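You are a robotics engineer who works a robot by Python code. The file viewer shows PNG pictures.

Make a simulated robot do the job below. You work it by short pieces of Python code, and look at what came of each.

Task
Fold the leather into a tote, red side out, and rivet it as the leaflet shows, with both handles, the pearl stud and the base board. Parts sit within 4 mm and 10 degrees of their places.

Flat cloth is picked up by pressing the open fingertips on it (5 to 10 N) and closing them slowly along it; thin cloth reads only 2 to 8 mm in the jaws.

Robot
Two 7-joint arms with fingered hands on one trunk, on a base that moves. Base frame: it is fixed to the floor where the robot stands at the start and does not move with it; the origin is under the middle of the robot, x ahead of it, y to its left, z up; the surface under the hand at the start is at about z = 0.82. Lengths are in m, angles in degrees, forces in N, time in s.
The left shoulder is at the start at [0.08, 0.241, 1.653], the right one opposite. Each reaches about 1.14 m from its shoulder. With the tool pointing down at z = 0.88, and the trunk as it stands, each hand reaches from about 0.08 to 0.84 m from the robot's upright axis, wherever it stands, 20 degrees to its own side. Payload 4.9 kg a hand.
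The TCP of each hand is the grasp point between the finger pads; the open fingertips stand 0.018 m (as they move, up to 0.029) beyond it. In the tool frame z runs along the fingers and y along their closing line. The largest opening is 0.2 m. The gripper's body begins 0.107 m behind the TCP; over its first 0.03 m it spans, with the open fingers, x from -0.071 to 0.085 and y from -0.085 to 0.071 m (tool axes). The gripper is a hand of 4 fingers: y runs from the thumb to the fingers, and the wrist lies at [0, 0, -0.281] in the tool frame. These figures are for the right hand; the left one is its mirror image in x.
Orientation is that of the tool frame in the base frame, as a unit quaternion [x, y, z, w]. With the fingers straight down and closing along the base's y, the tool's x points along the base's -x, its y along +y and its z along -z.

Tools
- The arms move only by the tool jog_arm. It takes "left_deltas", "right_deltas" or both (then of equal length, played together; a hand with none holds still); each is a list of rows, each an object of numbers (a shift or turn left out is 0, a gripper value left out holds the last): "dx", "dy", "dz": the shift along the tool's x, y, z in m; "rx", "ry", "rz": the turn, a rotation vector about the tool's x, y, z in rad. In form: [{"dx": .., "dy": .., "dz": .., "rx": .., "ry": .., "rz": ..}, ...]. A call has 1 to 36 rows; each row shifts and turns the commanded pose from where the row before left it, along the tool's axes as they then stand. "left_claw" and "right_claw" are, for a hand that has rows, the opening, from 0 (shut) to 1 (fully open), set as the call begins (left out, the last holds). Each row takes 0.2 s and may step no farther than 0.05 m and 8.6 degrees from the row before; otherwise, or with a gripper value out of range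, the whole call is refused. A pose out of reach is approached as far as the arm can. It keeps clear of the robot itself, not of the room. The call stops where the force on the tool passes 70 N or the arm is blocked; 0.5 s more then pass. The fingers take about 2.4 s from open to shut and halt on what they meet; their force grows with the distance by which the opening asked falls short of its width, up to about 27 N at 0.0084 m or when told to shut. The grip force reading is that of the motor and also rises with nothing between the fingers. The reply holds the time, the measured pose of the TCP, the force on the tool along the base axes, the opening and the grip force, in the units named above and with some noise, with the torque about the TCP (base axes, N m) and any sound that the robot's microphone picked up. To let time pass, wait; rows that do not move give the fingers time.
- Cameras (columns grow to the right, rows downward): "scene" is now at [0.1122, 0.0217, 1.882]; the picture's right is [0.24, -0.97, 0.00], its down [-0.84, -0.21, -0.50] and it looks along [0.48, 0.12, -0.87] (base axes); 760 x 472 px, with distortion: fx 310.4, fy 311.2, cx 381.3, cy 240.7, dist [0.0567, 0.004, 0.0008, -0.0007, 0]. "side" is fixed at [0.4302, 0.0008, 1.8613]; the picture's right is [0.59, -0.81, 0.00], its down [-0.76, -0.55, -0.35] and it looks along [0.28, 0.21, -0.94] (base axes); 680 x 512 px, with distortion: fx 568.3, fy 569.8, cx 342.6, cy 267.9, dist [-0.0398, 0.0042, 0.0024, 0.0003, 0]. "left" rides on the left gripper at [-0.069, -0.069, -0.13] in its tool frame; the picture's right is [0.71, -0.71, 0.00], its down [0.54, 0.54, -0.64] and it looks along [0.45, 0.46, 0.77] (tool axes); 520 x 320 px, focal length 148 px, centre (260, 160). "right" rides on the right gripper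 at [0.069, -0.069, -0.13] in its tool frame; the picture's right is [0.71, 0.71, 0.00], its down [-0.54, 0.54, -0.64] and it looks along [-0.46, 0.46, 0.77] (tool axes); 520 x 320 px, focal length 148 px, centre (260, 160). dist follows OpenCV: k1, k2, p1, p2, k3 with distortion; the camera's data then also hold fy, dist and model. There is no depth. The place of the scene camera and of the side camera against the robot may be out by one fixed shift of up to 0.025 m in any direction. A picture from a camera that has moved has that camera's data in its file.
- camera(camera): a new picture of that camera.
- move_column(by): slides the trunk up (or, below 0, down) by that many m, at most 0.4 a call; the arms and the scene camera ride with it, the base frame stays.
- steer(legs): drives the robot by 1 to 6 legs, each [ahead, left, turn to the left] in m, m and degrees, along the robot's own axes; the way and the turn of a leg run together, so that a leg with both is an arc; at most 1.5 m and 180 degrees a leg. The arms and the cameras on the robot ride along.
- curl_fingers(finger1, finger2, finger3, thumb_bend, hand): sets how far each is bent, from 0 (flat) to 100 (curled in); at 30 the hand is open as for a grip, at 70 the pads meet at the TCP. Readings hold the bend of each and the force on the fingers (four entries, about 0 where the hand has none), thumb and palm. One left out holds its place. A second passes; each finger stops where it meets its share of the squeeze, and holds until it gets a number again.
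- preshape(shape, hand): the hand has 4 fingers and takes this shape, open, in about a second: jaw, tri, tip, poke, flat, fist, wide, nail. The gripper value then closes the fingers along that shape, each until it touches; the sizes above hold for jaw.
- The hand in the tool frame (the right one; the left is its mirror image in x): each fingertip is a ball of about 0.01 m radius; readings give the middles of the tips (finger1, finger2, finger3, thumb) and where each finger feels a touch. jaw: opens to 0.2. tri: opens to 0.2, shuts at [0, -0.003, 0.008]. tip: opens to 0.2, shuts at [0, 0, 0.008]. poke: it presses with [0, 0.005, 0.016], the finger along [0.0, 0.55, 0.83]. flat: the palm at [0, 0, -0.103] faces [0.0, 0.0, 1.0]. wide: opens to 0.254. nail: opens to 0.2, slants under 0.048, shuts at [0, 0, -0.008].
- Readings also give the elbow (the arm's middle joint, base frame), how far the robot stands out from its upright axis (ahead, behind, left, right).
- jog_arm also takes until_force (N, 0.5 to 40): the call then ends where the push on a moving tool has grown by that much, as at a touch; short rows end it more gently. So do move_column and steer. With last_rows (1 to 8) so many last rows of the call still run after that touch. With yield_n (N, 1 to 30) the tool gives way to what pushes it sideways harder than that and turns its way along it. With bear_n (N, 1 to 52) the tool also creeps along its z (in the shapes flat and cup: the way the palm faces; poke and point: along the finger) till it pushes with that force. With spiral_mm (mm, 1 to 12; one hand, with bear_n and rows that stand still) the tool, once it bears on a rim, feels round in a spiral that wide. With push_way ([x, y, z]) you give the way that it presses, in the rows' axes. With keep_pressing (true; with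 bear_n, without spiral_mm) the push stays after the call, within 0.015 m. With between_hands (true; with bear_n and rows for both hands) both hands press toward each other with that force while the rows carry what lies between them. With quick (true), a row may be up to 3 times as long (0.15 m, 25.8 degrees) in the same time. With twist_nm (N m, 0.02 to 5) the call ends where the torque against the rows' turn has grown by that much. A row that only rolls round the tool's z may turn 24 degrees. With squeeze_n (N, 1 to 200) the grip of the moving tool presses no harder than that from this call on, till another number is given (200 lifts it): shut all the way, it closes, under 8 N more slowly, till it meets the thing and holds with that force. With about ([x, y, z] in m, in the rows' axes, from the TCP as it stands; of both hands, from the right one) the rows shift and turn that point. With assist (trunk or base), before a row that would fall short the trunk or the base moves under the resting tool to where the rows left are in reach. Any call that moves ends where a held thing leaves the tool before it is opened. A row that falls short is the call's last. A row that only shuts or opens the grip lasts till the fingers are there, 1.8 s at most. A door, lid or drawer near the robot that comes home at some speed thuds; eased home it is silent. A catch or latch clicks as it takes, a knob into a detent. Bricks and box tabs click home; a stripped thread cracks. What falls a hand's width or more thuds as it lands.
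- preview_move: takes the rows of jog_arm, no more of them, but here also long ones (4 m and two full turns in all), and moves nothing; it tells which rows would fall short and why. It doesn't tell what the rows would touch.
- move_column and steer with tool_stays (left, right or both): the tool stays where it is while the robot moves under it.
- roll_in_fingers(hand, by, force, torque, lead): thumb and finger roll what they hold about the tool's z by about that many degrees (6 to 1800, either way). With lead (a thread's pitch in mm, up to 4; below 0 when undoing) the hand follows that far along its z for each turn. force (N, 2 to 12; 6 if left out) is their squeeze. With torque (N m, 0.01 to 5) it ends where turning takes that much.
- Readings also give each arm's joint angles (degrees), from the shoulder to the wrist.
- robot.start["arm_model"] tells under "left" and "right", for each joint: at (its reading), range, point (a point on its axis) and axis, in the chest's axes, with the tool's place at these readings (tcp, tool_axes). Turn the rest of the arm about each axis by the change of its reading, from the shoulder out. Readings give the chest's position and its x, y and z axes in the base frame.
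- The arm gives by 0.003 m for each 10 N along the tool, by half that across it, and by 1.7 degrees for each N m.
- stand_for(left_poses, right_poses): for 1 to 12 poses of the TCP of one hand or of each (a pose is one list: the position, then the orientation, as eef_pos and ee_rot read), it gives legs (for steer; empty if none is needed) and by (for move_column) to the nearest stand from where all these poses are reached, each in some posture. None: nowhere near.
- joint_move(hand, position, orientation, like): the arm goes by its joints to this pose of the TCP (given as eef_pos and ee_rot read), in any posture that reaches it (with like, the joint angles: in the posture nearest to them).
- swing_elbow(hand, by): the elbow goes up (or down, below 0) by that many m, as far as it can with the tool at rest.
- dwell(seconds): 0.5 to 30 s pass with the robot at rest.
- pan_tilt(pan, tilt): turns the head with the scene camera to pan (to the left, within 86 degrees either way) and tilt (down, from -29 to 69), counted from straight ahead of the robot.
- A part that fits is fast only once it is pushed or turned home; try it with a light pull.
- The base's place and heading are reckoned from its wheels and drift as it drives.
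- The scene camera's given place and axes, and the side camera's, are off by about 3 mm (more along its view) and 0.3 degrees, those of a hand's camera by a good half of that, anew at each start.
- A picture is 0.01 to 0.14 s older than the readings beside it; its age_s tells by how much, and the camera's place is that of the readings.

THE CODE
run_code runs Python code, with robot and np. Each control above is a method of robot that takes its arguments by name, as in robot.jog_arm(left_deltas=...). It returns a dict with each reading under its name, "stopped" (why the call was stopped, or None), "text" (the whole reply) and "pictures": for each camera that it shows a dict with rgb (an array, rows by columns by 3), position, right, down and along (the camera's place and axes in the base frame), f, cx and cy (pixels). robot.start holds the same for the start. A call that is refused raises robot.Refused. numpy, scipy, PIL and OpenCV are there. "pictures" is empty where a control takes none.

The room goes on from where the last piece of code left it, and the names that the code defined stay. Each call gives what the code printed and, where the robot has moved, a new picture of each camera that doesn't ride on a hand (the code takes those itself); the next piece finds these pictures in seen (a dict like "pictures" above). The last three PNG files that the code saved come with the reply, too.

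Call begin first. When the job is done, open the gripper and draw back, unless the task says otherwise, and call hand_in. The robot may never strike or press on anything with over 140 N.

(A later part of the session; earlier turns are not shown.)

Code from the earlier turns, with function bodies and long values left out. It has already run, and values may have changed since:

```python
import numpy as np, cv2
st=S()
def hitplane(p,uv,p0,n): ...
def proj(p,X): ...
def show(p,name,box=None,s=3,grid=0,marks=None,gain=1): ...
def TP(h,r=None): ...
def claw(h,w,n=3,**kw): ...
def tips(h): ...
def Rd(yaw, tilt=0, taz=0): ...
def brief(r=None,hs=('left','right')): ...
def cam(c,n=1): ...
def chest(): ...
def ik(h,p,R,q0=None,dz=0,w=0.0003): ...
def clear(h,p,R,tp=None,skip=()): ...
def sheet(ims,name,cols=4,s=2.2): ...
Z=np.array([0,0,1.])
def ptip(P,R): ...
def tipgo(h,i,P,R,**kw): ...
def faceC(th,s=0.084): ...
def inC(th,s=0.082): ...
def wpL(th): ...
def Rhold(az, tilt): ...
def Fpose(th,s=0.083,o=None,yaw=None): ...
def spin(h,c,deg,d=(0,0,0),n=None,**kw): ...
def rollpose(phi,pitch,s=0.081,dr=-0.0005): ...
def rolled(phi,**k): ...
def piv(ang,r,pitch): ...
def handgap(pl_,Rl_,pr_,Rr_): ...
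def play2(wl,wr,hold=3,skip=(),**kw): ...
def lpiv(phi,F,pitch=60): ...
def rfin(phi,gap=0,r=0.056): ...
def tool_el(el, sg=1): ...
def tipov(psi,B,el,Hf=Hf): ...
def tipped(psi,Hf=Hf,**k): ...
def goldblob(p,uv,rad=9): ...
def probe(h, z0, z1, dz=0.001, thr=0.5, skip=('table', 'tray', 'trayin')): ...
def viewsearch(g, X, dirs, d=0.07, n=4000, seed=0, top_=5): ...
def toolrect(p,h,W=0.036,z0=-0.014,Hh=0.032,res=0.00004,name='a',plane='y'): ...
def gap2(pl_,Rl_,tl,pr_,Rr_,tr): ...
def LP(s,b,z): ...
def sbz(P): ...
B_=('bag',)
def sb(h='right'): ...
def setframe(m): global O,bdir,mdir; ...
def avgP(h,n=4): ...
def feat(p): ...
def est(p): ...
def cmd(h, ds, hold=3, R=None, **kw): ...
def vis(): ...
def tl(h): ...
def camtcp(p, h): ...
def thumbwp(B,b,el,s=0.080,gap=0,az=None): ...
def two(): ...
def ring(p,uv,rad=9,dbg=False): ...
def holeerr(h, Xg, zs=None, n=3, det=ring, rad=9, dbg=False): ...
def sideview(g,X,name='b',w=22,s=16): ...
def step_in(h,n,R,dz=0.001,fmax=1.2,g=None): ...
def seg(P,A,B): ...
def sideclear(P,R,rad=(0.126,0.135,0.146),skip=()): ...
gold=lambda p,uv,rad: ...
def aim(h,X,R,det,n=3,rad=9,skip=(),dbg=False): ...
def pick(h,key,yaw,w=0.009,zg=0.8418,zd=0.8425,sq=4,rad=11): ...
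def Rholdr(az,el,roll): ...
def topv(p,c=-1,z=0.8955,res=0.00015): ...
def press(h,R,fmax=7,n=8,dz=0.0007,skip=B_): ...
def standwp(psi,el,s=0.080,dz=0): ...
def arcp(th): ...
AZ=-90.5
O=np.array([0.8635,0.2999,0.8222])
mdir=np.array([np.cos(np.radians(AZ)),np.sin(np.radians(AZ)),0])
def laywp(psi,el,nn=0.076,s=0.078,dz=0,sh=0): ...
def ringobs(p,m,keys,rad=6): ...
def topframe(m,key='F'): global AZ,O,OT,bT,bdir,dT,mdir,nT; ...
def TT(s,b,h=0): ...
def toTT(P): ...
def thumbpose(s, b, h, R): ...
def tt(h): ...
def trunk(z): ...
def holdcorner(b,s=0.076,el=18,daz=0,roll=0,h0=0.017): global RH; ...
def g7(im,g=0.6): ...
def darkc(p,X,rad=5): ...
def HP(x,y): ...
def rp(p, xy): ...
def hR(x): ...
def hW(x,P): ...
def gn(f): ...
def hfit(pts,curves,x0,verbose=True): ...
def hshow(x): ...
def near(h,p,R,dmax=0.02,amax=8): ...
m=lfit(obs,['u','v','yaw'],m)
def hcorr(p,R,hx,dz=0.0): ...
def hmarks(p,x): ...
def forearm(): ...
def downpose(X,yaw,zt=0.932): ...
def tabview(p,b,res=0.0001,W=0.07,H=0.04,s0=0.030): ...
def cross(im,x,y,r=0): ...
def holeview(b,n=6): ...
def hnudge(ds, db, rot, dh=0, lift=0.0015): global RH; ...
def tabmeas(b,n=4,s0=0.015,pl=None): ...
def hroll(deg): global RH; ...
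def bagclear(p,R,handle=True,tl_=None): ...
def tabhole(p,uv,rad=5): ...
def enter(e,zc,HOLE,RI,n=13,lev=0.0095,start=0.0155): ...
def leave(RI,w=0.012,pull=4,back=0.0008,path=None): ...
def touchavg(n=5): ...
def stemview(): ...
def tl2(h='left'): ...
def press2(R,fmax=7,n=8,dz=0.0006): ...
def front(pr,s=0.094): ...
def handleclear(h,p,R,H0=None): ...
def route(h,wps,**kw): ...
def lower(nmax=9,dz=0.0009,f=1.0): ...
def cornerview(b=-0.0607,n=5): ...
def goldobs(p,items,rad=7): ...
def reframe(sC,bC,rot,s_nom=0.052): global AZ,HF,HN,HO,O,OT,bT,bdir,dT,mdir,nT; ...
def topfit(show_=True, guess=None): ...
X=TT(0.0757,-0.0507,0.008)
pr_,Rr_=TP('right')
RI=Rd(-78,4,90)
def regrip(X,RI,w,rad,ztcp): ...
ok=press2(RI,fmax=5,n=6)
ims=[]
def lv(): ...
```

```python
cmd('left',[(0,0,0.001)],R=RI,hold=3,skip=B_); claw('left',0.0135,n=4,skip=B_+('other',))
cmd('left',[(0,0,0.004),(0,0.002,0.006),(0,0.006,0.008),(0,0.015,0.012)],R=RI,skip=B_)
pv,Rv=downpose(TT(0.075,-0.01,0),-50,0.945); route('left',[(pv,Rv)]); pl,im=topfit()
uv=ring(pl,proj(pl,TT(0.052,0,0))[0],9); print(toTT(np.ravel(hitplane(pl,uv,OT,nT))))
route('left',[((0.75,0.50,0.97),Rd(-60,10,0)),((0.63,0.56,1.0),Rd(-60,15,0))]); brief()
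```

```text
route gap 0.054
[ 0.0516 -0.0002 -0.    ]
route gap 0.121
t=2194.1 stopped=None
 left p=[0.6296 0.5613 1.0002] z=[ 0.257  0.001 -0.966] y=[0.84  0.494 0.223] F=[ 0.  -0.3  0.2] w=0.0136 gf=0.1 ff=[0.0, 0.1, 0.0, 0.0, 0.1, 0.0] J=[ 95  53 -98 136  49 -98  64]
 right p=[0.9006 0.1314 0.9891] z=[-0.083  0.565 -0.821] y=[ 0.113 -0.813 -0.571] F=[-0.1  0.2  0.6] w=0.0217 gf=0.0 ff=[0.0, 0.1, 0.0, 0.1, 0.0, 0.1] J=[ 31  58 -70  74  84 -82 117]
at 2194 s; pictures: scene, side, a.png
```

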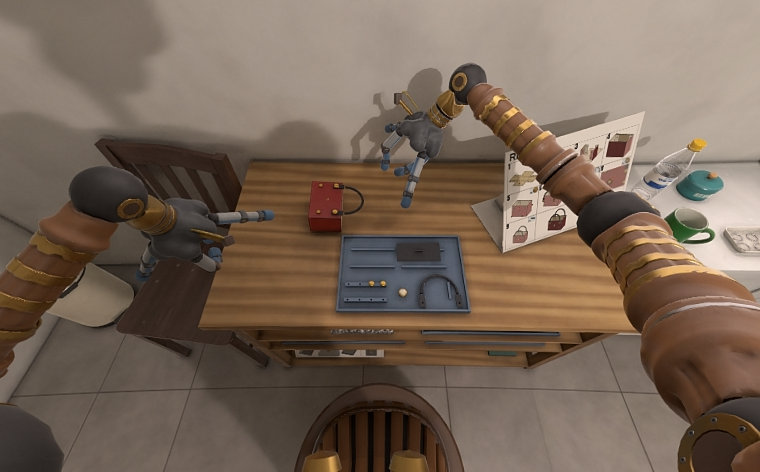

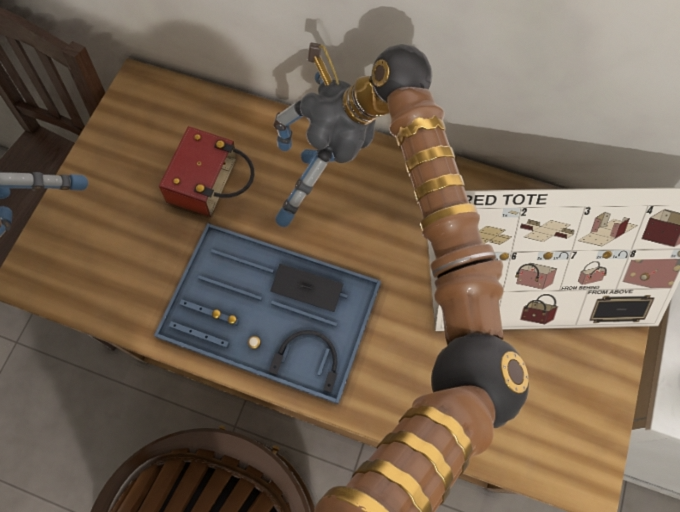

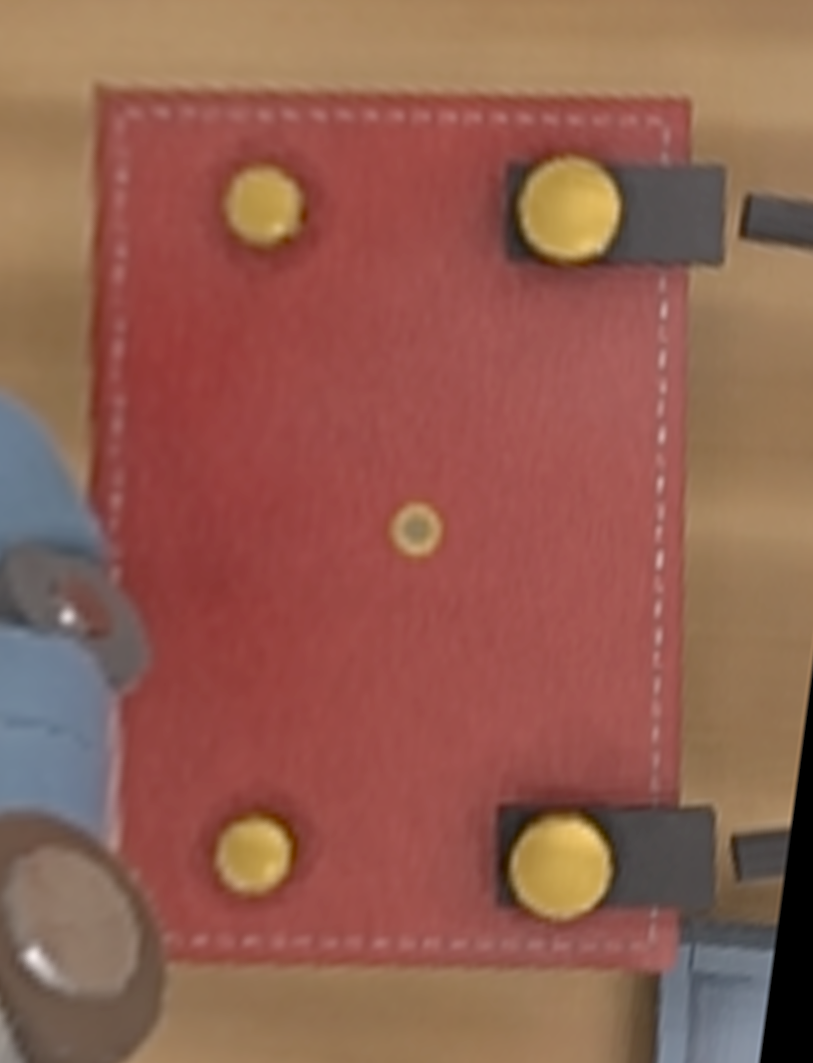

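```python
import inspect
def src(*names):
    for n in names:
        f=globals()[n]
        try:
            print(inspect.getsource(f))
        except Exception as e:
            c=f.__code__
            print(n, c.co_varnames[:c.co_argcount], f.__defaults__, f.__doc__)
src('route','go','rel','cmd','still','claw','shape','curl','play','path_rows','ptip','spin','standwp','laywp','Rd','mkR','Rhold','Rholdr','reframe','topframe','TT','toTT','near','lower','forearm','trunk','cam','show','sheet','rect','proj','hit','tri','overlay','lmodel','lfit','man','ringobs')
```

```text
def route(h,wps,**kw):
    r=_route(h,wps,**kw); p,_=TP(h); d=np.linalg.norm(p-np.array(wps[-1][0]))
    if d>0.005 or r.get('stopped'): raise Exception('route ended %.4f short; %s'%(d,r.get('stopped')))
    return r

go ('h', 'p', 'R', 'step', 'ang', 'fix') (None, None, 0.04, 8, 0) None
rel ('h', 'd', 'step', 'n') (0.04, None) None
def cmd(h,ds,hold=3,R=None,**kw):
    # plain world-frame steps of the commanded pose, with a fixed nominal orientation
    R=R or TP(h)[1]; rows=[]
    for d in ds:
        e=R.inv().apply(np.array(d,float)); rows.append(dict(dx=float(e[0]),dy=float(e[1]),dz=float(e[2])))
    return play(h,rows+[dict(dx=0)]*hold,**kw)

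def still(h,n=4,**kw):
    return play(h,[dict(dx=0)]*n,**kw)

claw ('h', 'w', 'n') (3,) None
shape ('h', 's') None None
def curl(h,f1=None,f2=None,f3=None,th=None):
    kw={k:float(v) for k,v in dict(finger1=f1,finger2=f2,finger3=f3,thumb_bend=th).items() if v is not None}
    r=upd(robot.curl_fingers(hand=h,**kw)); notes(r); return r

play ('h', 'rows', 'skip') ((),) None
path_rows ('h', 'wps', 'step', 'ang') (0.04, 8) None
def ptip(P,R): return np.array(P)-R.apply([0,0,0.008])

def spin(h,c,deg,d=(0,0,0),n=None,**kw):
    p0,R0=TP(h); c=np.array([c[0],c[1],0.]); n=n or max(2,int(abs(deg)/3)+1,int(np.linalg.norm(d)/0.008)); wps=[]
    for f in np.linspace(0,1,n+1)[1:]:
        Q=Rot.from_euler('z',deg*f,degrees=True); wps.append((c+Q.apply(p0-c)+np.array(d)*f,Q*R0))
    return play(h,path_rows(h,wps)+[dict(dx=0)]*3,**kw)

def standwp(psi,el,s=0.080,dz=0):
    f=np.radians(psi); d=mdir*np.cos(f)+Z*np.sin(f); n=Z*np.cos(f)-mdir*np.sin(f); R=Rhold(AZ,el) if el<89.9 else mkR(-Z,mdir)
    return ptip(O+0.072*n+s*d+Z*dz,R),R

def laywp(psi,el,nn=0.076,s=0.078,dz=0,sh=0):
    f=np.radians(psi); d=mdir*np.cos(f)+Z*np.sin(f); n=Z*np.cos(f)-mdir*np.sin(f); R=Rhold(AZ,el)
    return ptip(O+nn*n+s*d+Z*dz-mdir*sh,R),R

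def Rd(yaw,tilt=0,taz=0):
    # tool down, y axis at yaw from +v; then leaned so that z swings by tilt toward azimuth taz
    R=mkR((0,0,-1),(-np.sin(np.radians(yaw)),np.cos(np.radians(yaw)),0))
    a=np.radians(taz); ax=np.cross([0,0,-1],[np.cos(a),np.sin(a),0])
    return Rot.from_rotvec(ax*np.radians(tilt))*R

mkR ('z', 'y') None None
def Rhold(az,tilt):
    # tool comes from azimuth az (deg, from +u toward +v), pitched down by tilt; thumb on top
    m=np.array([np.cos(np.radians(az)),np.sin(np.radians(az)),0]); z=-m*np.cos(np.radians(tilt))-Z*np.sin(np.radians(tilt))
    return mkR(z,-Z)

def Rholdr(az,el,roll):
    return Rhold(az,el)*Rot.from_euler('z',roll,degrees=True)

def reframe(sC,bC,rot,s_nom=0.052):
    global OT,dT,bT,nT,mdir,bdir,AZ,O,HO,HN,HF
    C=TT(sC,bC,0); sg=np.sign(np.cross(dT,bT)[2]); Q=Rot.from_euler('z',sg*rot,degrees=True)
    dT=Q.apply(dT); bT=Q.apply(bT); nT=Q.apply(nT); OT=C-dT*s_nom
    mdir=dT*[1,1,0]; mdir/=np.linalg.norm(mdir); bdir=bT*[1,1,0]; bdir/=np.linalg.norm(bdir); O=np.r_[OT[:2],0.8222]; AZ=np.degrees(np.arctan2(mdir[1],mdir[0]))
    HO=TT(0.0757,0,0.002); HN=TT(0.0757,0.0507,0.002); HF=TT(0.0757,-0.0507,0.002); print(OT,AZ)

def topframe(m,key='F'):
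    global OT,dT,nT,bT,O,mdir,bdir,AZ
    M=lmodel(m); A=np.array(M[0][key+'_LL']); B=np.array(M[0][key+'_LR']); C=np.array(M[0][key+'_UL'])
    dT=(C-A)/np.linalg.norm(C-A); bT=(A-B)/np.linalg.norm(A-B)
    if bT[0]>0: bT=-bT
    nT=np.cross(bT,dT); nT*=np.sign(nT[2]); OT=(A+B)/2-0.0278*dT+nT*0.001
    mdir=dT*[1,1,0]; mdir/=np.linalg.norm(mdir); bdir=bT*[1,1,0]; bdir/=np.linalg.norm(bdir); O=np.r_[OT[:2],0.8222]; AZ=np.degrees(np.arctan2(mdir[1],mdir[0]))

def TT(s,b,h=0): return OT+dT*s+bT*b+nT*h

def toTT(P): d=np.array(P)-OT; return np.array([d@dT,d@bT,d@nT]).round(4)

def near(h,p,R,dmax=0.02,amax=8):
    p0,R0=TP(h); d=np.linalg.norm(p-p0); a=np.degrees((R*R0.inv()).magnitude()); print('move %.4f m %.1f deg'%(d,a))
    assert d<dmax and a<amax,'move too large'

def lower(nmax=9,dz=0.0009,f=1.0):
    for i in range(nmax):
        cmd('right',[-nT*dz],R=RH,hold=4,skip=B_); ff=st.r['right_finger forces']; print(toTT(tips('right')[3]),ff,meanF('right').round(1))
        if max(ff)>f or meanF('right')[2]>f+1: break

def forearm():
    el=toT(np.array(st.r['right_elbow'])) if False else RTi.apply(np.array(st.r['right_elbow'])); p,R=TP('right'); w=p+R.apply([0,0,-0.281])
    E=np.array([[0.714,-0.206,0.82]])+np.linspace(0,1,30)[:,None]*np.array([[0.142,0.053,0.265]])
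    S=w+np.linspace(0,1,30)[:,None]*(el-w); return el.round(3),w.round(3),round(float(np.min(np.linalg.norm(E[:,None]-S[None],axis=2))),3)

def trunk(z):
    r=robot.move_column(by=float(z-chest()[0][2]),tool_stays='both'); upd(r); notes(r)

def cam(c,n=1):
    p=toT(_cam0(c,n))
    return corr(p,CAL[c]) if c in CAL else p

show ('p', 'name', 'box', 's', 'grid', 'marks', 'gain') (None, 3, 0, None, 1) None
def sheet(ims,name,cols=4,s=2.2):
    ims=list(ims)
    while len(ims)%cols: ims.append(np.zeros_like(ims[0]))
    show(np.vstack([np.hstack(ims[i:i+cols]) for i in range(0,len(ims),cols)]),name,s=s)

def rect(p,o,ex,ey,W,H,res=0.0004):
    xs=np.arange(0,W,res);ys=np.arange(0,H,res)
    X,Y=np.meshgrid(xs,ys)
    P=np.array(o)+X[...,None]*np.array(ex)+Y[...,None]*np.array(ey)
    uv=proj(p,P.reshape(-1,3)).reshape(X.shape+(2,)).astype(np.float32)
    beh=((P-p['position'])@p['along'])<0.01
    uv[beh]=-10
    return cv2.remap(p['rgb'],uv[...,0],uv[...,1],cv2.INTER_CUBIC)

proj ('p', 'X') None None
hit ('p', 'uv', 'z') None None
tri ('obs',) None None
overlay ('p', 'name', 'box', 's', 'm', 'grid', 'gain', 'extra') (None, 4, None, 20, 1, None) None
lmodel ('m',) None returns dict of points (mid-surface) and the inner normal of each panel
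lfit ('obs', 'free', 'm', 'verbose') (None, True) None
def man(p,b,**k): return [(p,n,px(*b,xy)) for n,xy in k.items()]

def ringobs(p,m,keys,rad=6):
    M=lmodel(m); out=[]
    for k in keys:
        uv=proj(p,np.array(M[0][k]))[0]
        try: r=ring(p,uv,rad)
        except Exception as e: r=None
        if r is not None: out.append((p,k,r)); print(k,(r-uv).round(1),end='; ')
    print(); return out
at 2194 s; pictures: none, as the robot has not moved
```

```python
p=cam('side'); show(p,'a.png',s=2)
p2=cam('scene'); show(p2,'b.png',s=2)
for h in ('left','right'): print(h,TP(h)[0].round(4),st.r[h+'_joints'] if h+'_joints' in st.r else [k for k in st.r if h in k])
print(m, OT, AZ, O, mdir)
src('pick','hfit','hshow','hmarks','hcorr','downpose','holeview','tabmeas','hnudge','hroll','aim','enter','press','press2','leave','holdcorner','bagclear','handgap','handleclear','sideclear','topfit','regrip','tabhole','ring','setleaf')
```

```text
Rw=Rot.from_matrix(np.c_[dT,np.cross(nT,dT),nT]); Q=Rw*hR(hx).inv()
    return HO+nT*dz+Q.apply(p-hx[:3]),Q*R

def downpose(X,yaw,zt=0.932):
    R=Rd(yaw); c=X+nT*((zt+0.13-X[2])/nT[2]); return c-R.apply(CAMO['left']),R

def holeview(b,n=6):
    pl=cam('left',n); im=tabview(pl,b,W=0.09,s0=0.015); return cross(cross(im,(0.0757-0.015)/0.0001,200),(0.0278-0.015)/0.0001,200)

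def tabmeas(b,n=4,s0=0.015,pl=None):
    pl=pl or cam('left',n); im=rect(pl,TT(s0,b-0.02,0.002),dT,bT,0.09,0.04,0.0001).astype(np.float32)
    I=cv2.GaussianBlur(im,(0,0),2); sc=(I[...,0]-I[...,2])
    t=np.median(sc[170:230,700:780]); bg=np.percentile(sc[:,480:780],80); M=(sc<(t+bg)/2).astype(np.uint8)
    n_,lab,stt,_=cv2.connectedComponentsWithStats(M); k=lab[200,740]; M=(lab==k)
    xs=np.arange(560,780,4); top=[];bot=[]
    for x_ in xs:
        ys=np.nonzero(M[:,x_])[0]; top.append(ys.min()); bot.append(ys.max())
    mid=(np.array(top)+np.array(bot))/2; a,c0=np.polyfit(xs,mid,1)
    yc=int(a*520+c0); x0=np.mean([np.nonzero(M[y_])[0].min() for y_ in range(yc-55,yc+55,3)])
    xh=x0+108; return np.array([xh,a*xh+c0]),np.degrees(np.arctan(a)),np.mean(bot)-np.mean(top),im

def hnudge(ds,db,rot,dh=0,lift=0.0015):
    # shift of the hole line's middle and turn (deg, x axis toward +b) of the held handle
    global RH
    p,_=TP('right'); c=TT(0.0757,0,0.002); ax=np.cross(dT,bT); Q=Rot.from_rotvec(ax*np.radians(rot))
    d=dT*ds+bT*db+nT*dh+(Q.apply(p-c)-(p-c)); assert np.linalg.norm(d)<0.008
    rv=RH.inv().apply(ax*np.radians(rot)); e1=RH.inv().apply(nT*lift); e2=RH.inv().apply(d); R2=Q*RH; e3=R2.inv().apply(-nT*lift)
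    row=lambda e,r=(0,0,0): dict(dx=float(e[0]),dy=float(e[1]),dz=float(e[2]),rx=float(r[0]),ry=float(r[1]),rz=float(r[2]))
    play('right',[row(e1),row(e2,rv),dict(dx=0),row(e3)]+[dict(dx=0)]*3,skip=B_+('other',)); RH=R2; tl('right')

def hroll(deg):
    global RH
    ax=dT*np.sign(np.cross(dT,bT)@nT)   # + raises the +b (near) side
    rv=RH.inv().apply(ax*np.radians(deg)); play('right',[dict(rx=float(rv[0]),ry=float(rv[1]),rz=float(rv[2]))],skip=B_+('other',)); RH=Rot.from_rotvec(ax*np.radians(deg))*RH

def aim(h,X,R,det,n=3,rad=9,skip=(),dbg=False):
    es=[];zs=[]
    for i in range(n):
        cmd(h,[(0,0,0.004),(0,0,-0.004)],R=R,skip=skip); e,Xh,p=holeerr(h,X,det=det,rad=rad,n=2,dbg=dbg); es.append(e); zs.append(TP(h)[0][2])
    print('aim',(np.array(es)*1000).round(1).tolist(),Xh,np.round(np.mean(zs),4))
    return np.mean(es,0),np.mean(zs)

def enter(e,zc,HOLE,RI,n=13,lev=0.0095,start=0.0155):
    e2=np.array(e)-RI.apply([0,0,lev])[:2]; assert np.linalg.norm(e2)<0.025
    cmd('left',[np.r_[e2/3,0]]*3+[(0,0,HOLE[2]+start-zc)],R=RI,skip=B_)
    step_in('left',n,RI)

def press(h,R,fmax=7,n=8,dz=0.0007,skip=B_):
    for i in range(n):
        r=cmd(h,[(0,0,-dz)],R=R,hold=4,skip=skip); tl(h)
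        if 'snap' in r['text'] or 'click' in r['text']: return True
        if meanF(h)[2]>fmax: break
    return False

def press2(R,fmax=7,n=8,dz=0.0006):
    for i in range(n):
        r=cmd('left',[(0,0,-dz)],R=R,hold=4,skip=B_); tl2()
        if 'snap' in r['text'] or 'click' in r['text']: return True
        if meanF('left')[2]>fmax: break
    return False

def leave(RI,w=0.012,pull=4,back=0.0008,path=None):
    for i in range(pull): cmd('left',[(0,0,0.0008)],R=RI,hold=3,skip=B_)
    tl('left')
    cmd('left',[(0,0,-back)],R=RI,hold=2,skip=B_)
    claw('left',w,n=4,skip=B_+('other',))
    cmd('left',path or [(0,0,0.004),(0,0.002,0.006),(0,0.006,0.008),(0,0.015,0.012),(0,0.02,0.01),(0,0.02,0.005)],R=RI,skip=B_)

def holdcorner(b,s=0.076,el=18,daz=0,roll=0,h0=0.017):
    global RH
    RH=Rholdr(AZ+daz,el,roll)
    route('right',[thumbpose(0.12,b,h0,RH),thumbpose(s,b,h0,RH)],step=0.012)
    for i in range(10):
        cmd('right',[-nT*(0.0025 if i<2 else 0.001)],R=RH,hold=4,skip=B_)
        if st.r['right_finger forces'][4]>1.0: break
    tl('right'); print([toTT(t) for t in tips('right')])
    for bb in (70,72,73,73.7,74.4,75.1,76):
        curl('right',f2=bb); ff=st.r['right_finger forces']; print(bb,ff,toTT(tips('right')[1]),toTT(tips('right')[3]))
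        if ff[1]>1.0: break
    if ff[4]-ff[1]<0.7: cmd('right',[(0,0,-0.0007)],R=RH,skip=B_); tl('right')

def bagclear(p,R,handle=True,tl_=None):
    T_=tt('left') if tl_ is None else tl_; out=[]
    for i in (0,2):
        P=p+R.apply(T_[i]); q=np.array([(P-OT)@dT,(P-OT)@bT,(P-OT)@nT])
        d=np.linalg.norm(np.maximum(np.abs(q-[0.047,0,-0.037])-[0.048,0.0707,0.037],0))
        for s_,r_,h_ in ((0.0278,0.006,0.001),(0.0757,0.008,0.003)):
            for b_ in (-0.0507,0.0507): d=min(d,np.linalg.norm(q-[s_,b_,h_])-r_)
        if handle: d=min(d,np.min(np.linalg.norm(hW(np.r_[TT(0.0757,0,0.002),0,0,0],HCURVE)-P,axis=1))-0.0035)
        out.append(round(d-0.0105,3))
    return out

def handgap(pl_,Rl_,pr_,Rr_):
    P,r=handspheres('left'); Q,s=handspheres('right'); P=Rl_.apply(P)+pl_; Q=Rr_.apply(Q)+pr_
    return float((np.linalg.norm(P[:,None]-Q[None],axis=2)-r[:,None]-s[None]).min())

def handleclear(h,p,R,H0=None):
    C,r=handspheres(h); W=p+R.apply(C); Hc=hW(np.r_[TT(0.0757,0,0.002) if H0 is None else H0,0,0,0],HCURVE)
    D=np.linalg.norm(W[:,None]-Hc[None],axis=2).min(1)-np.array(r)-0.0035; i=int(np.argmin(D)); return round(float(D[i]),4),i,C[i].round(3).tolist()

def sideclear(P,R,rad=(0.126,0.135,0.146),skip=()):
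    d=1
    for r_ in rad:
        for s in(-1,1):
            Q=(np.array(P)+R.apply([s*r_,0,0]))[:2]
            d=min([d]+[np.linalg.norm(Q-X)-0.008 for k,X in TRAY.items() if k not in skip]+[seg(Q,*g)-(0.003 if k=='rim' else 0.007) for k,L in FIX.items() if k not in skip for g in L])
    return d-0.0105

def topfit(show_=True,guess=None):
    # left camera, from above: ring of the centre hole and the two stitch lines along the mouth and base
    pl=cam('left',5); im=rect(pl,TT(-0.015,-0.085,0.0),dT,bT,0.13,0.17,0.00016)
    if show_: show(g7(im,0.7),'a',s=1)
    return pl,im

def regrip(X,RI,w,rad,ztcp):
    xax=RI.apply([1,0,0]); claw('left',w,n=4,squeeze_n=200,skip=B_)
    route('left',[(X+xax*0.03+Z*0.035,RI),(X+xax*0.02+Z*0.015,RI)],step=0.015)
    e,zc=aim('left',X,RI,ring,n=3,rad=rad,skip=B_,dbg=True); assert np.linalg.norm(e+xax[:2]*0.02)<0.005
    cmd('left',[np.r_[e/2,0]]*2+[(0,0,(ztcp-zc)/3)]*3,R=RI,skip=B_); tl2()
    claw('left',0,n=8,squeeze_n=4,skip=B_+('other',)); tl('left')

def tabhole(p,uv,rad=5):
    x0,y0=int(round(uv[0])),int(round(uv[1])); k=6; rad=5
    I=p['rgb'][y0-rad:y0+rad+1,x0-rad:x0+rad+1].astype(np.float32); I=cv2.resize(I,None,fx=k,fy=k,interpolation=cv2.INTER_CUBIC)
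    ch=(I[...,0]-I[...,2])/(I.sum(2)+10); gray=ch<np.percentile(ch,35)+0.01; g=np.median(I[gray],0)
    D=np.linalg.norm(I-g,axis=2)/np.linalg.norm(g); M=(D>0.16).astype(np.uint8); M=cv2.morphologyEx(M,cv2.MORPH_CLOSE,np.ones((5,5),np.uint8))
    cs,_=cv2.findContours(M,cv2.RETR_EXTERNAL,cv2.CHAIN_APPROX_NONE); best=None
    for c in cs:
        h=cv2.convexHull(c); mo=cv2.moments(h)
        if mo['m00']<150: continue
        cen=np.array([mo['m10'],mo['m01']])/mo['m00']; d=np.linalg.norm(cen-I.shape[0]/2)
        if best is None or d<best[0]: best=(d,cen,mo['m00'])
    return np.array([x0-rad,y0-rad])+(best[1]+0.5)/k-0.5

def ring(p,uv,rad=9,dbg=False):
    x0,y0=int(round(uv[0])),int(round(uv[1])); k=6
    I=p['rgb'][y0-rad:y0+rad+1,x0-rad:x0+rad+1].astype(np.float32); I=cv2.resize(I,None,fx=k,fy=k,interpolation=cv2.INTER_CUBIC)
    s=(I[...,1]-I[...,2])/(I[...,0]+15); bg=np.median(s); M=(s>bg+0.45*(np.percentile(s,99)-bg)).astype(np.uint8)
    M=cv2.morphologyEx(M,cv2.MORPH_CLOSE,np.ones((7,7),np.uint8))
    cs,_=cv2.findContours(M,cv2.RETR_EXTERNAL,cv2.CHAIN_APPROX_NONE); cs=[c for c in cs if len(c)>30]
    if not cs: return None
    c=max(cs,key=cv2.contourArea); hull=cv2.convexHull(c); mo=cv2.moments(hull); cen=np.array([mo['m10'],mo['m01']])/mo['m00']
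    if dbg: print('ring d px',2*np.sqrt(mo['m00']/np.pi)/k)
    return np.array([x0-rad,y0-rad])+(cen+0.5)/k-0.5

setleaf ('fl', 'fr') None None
at 2194 s; pictures: a.png.png, b.png.png
```

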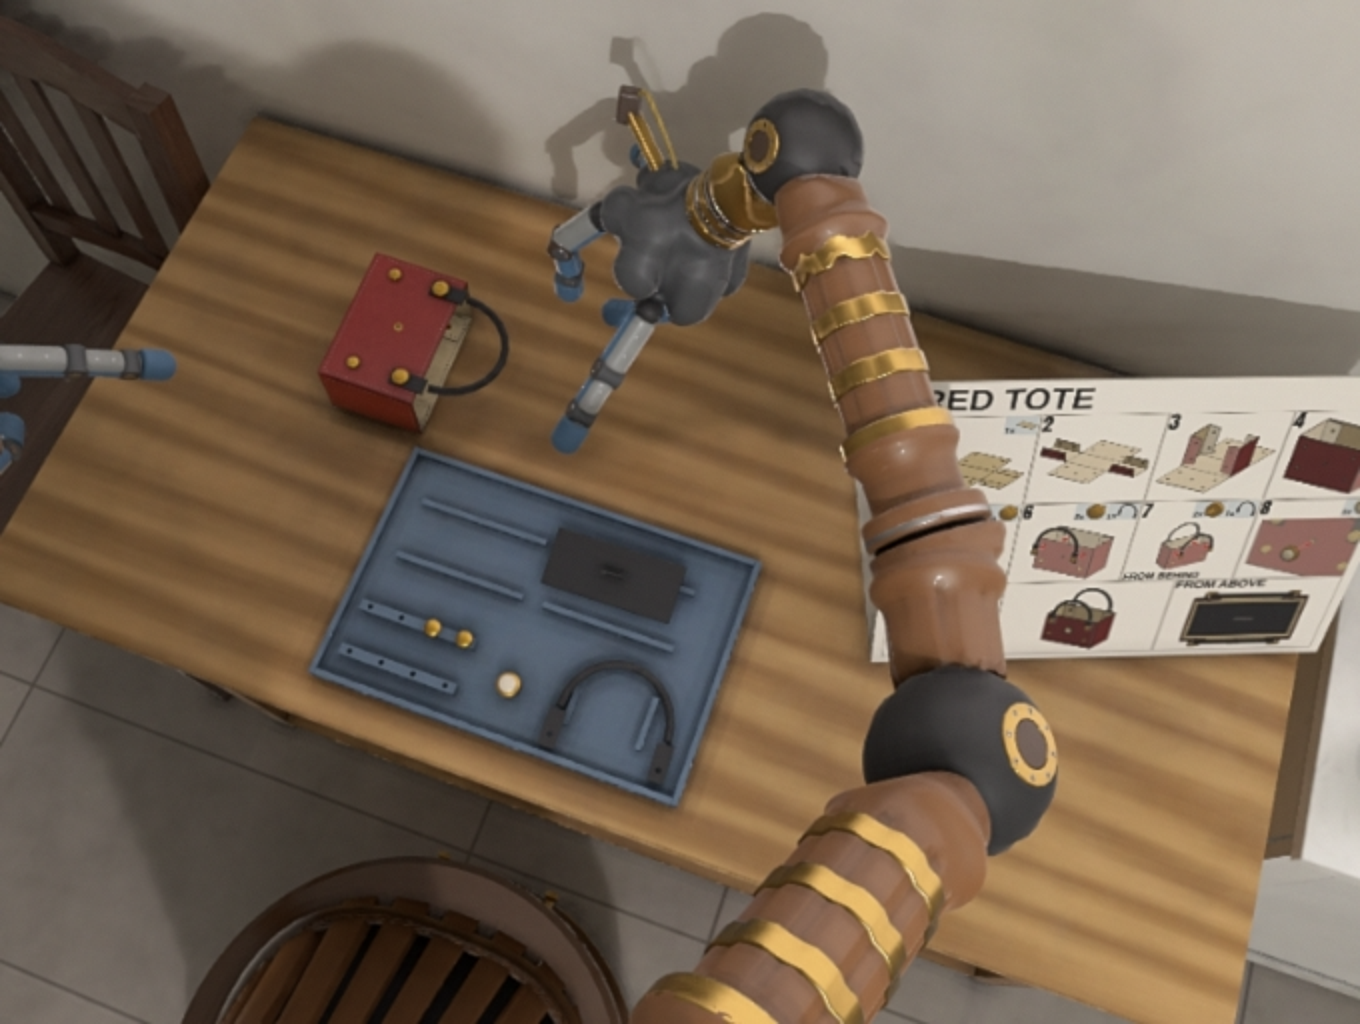

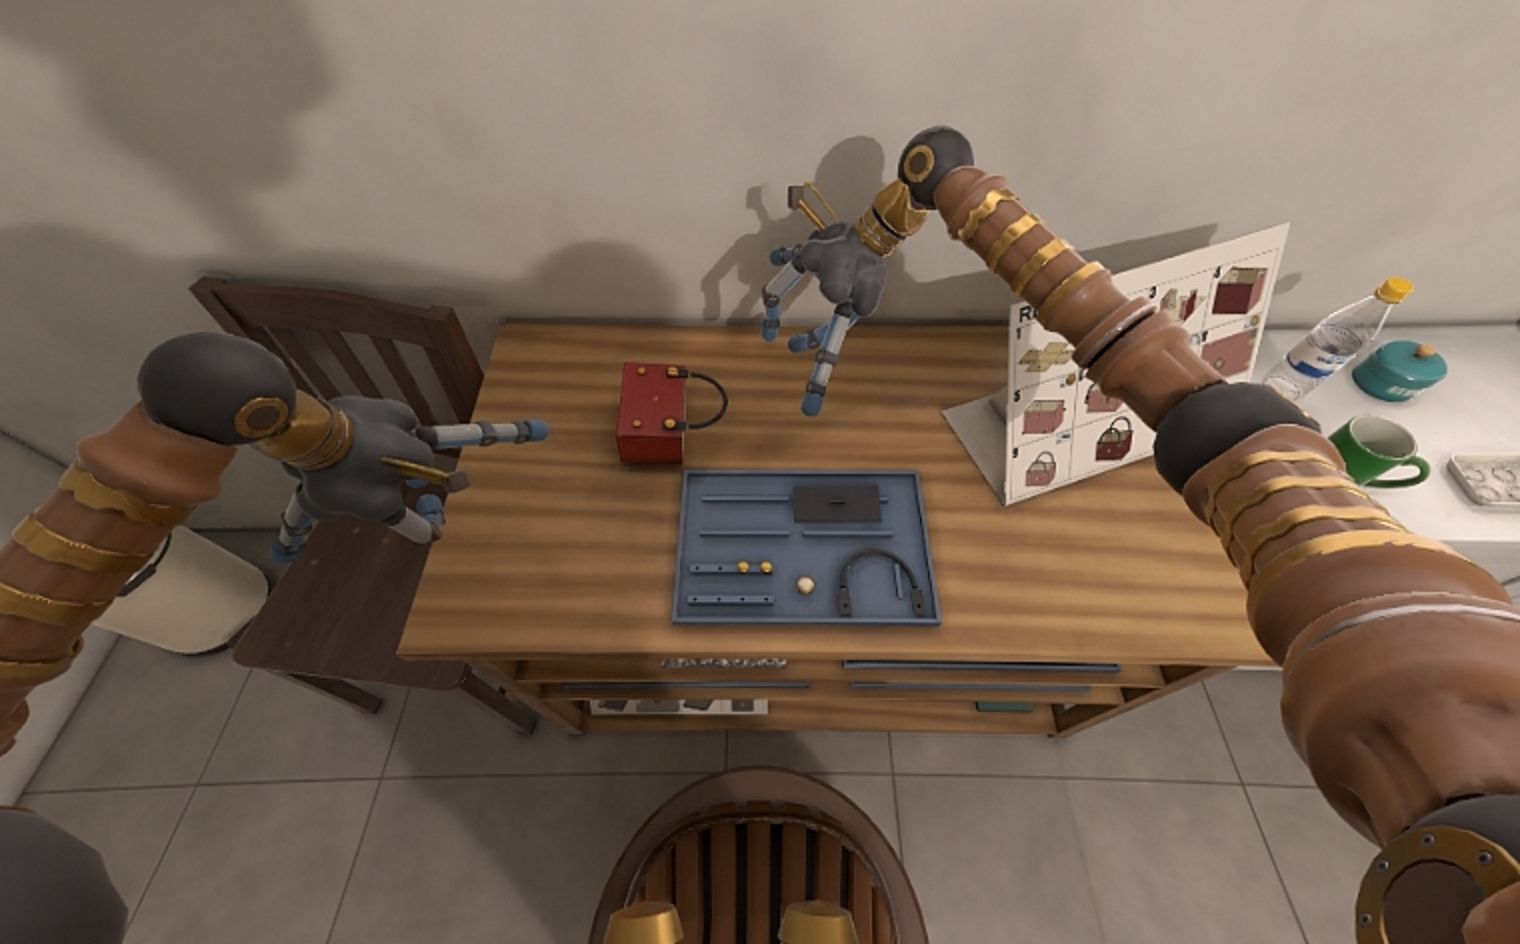

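```python
for h in ('left','right'): print(h,TP(h)[0].round(4))
print([k for k in st.r if 'right' in k])
print(m, OT, AZ, O, mdir)
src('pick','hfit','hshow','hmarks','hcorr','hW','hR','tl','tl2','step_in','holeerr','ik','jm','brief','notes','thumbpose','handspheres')
```

```text
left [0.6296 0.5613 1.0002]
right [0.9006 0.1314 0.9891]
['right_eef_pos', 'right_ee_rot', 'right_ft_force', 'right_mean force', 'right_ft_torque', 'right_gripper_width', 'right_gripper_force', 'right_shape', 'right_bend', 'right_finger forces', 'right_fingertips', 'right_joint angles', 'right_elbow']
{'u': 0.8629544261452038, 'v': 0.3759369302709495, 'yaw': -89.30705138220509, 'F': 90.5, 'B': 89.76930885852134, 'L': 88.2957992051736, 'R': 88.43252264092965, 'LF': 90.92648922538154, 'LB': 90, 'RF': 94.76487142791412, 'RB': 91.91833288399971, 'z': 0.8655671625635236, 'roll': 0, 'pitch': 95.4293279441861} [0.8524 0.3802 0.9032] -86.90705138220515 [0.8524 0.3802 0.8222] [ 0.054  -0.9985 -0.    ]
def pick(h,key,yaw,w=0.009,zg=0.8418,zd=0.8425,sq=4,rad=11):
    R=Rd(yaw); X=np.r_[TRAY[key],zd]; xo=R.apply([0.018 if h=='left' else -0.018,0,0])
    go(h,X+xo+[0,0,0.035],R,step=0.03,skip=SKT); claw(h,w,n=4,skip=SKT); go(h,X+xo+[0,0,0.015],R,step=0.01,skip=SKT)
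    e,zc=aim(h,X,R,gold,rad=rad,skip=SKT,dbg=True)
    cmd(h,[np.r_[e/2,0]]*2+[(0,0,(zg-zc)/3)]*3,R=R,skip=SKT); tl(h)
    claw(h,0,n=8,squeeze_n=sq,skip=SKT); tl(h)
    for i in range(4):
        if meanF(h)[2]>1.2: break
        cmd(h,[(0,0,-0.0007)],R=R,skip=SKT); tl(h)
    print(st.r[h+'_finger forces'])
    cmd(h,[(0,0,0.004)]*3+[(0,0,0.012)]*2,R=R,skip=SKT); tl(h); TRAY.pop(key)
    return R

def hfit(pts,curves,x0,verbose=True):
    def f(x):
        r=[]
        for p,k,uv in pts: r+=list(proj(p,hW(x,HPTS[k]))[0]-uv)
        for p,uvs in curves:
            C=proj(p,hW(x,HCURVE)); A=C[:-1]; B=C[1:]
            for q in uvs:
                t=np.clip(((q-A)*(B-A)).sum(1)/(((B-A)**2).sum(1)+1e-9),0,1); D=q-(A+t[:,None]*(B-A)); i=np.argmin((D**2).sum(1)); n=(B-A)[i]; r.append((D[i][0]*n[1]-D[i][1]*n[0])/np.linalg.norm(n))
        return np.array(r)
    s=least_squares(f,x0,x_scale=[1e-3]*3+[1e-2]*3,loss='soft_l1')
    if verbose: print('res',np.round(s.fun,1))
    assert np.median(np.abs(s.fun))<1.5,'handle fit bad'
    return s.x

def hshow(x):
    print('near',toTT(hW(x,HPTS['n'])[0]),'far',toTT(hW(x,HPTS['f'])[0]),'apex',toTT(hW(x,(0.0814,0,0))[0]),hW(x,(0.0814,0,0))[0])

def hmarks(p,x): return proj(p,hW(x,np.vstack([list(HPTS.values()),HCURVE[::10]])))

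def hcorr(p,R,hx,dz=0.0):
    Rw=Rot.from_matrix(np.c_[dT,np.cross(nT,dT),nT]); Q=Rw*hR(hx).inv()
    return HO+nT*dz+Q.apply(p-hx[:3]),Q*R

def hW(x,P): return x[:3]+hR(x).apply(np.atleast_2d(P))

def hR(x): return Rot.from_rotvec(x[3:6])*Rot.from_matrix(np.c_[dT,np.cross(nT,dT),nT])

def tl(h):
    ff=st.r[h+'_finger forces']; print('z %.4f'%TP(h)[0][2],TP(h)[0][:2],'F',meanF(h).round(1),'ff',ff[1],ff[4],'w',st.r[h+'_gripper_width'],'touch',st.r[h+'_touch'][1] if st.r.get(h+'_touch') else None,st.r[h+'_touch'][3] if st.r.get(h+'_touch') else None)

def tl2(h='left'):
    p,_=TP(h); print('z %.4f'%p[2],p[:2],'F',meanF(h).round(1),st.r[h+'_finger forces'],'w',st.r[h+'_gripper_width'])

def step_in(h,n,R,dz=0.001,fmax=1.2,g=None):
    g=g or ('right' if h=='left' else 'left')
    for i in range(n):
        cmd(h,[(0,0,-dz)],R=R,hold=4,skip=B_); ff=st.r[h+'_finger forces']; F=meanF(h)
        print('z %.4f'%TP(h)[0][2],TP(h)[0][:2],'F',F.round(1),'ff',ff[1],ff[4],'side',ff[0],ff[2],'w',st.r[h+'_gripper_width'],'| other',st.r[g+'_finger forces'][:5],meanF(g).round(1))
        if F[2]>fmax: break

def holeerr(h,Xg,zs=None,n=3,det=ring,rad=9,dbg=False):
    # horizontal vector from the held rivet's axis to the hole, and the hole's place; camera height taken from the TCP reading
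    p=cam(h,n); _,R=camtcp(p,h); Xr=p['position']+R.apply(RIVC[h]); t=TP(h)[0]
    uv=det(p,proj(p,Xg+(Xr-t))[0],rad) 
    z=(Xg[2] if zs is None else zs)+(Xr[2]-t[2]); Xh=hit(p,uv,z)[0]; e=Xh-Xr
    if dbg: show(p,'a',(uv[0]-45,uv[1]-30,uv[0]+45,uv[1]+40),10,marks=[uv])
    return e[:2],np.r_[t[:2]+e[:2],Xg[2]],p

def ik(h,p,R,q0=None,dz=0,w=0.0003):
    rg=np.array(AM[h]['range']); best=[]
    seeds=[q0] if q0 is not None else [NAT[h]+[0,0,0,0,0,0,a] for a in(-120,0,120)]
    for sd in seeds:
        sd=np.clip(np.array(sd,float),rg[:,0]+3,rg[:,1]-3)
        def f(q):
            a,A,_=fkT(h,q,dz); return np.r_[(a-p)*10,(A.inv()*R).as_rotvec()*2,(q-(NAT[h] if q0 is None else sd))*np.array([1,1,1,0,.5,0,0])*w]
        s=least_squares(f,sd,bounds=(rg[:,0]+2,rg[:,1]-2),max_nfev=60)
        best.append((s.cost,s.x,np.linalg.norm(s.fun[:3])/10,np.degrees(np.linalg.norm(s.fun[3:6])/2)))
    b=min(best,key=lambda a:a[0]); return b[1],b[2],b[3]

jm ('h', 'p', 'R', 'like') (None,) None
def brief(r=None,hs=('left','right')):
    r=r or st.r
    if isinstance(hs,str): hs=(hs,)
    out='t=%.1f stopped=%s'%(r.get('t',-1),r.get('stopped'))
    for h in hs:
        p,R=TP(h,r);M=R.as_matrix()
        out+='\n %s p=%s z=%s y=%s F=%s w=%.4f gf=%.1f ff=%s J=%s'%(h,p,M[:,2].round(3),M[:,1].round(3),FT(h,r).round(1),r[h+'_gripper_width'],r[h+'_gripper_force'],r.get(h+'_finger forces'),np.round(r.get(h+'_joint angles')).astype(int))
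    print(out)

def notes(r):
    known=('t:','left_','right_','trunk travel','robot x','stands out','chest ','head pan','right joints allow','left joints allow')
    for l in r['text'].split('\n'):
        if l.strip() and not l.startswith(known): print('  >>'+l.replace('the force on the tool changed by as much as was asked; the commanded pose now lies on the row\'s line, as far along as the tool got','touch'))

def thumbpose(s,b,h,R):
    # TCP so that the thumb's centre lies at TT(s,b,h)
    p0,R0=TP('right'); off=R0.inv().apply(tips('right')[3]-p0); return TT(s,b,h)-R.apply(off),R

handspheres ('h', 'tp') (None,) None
at 2194 s; pictures: none, as the robot has not moved
```

```python
reframe(0.0516,-0.0002,0.75)
claw('right',0.03,n=4,squeeze_n=200)
RH=Rhold(AZ,18)
for s in (0.2,0.19,0.17,0.16,0.15,0.13,0.11,0.095,0.08):
    p=ptip(TT(s,0,0.001 if s>0.1 else -0.0013),RH)
    try: c=clear('right',p,RH)
    except Exception as e: c=e
    print(s,p.round(3),handleclear('right',p,RH),c)
print(st.r['right_joint angles'])
q=st.r['right_joint angles']
for nm,(P,R) in dict(a=(ptip(TT(0.19,0,0),RH),RH),b=(ptip(TT(0.08,0,0),RH),RH),c=(np.array([0.855,0.30,0.915]),Rhold(AZ,50)),d=(np.array([0.855,0.36,0.94]),Rhold(AZ,75)),e=(np.array([0.855,0.33,0.95]),Rhold(AZ,89.9)),f=(np.array([0.855,0.28,0.95]),Rhold(AZ,89.9))).items():
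    q,e1,e2=ik('right',P,R,q0=q); print(nm,q.round(0),round(e1,4),round(e2,1))
print(chest()[0])
```

```text
[0.8532 0.3806 0.9033] -87.65705138220514
0.2 [0.862 0.174 0.886] (0.0251, 30, [0.0, -0.026, 0.008]) {'wall': 0.07582320215141952, 'table': 0.009370532546497761, 'tray': 0.043499004273337596, 'chairback': 0.4508917712102956, 'cabinet': 0.47909928154364206, 'leaflet': 0.04707070611619389, 'leafbase': 0.10622872353507977, 'trayin': 0.03149900427333759, 'bag': 0.09224142364691444, 'other': 0.29180648562629496}
0.19 [0.861 0.184 0.887] (0.0175, 30, [0.0, -0.026, 0.008]) {'wall': 0.07622982277992357, 'table': 0.010403549356726365, 'tray': 0.0445320210835662, 'chairback': 0.4410252108703503, 'cabinet': 0.4890374672902588, 'leaflet': 0.05389462425740467, 'leafbase': 0.11032405260924395, 'trayin': 0.0325320210835662, 'bag': 0.08230323790029749, 'other': 0.282489333872512}
0.17 [0.86  0.204 0.889] (0.0087, 30, [0.0, -0.026, 0.008]) {'wall': 0.07704306403693145, 'table': 0.012469582977183463, 'tray': 0.0465980547040233, 'chairback': 0.42130309439721964, 'cabinet': 0.5089138387834927, 'leaflet': 0.06876582581939253, 'leafbase': 0.11983165001099204, 'trayin': 0.034598054704023294, 'bag': 0.06242686640706358, 'other': 0.2639939164673454}
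0.16 [0.86  0.214 0.89 ] (0.0101, 30, [0.0, -0.026, 0.008]) {'wall': 0.0774496846654355, 'table': 0.013502599787412067, 'tray': 0.0476310715142519, 'chairback': 0.4114480526078695, 'cabinet': 0.5188520245301097, 'leaflet': 0.07666726280337477, 'leafbase': 0.1251740186484962, 'trayin': 0.0356310715142519, 'bag': 0.05248868066044663, 'other': 0.254824963967919}
0.15 [0.86  0.224 0.891] (0.0092, 14, [0.0, 0.024, 0.008]) {'wall': 0.07785630529393933, 'table': 0.01453561659764067, 'tray': 0.048664088324480506, 'chairback': 0.40159740550102013, 'cabinet': 0.5287902102767267, 'leaflet': 0.08480609586402672, 'leafbase': 0.13090236452259268, 'trayin': 0.0366640883244805, 'bag': 0.04255049491382967, 'other': 0.24571574582767208}
0.13 [0.859 0.244 0.893] (0.0147, 14, [0.0, 0.024, 0.008]) {'wall': 0.07866954655094743, 'table': 0.016601650218097768, 'tray': 0.0507301219449376, 'chairback': 0.38191061902105633, 'cabinet': 0.5486665817699604, 'leaflet': 0.10163995960517626, 'leafbase': 0.14341495925236475, 'trayin': 0.0387301219449376, 'bag': 0.022674123420595826, 'other': 0.22770272560112118}
0.11 [0.858 0.264 0.895] (0.0223, 11, [0.0, 0.054, -0.029]) {'wall': 0.07948278780795531, 'table': 0.018667683838554976, 'tray': 0.052796155565394805, 'chairback': 0.3622457299962848, 'cabinet': 0.5685429532631944, 'leaflet': 0.11902764236875855, 'leafbase': 0.15711781302313638, 'trayin': 0.04079615556539481, 'bag': 0.0027977519273618707, 'other': 0.2100168876304105}
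0.095 [0.857 0.279 0.895] (0.024, 11, [0.0, 0.054, -0.029]) {'wall': 0.08010243177141402, 'table': 0.017929513891803067, 'tray': 0.052057985618642895, 'chairback': 0.3472791240424375, 'cabinet': 0.5836876271285593, 'leaflet': 0.13322927014940011, 'leafbase': 0.16653693134237796, 'trayin': 0.0400579856186429, 'bag': -0.012346921938002851, 'other': 0.19820051277850512}
0.08 [0.857 0.294 0.896] (0.0196, 9, [0.0, 0.06, -0.079]) {'wall': 0.08071236271416987, 'table': 0.019479039107145973, 'tray': 0.0536075108339858, 'chairback': 0.3325634792707651, 'cabinet': 0.5985949057484846, 'leaflet': 0.14668907969613743, 'leafbase': 0.17800070321828998, 'trayin': 0.04181032599646396, 'bag': -0.027254200557928265, 'other': 0.18554462541814287}
[31.4, 57.5, -70.0, 74.5, 84.1, -81.6, 116.7]
a [ 32.  41. -69.  57. 115. -68.  83.] 0.0 0.0
b [ 23.  42. -71.  58. 116. -59.  87.] 0.0 0.0
c [ 21.  50. -74.  74.  78. -65. 128.] 0.0 0.0
d [  2.  62. -73.  66.  66. -79. 146.] 0.0 0.0
e [ -3.  65. -74.  62.  61. -91. 148.] 0.0 0.0
f [  4.  63. -74.  69.  59. -93. 148.] 0.0 0.0
[0.1367 0.1683 1.4205]
at 2195 s; pictures: scene, side
```

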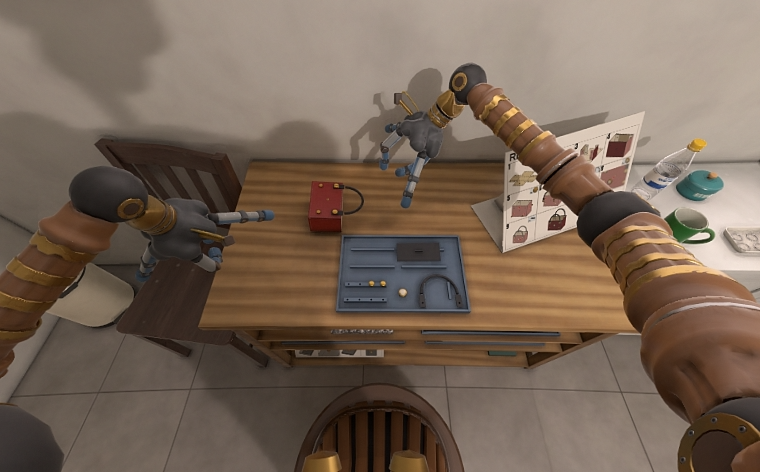

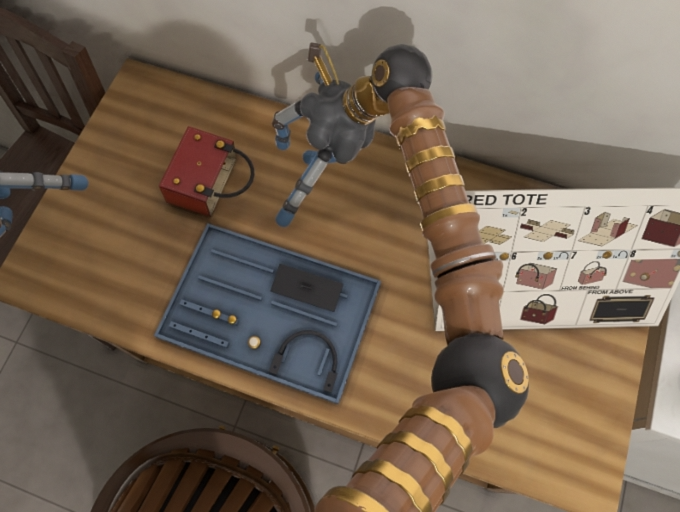

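```python
R1=Rhold(AZ,24)
route('right',[((0.88,0.15,0.935),Rhold(AZ+3,42)),(ptip(TT(0.19,0,0.004),R1),R1)],step=0.02)
brief(hs='right'); print(forearm()); print([toTT(t) for t in tips('right')])
pr=cam('right',3); hx0=np.r_[TT(0.0757,0,0.002),0,0,0]
show(pr,'a',(130,60,390,260),4,marks=hmarks(pr,hx0))
pl=cam('left',3); show(pl,'b',s=2.5)
```

```text
route gap 0.280
t=2197.2 stopped=None
 right p=[0.8611 0.1841 0.891 ] z=[-0.038  0.915 -0.401] y=[ 0.021 -0.4   -0.916] F=[ 0.5 -0.1 -0.2] w=0.0294 gf=0.1 ff=[0.1, 0.0, 0.1, 0.0, 0.1, 0.0] J=[ 32  38 -61  63  99 -72  92]
(array([ 0.476, -0.192,  1.08 ]), array([ 0.872, -0.073,  1.004]), 0.075)
[array([ 0.2084, -0.1464,  0.0153]), array([ 0.2023,  0.0002, -0.0175]), array([0.2087, 0.1457, 0.0132]), array([0.1766, 0.001 , 0.0266])]
at 2197 s; pictures: scene, side, a.png, b.png
```

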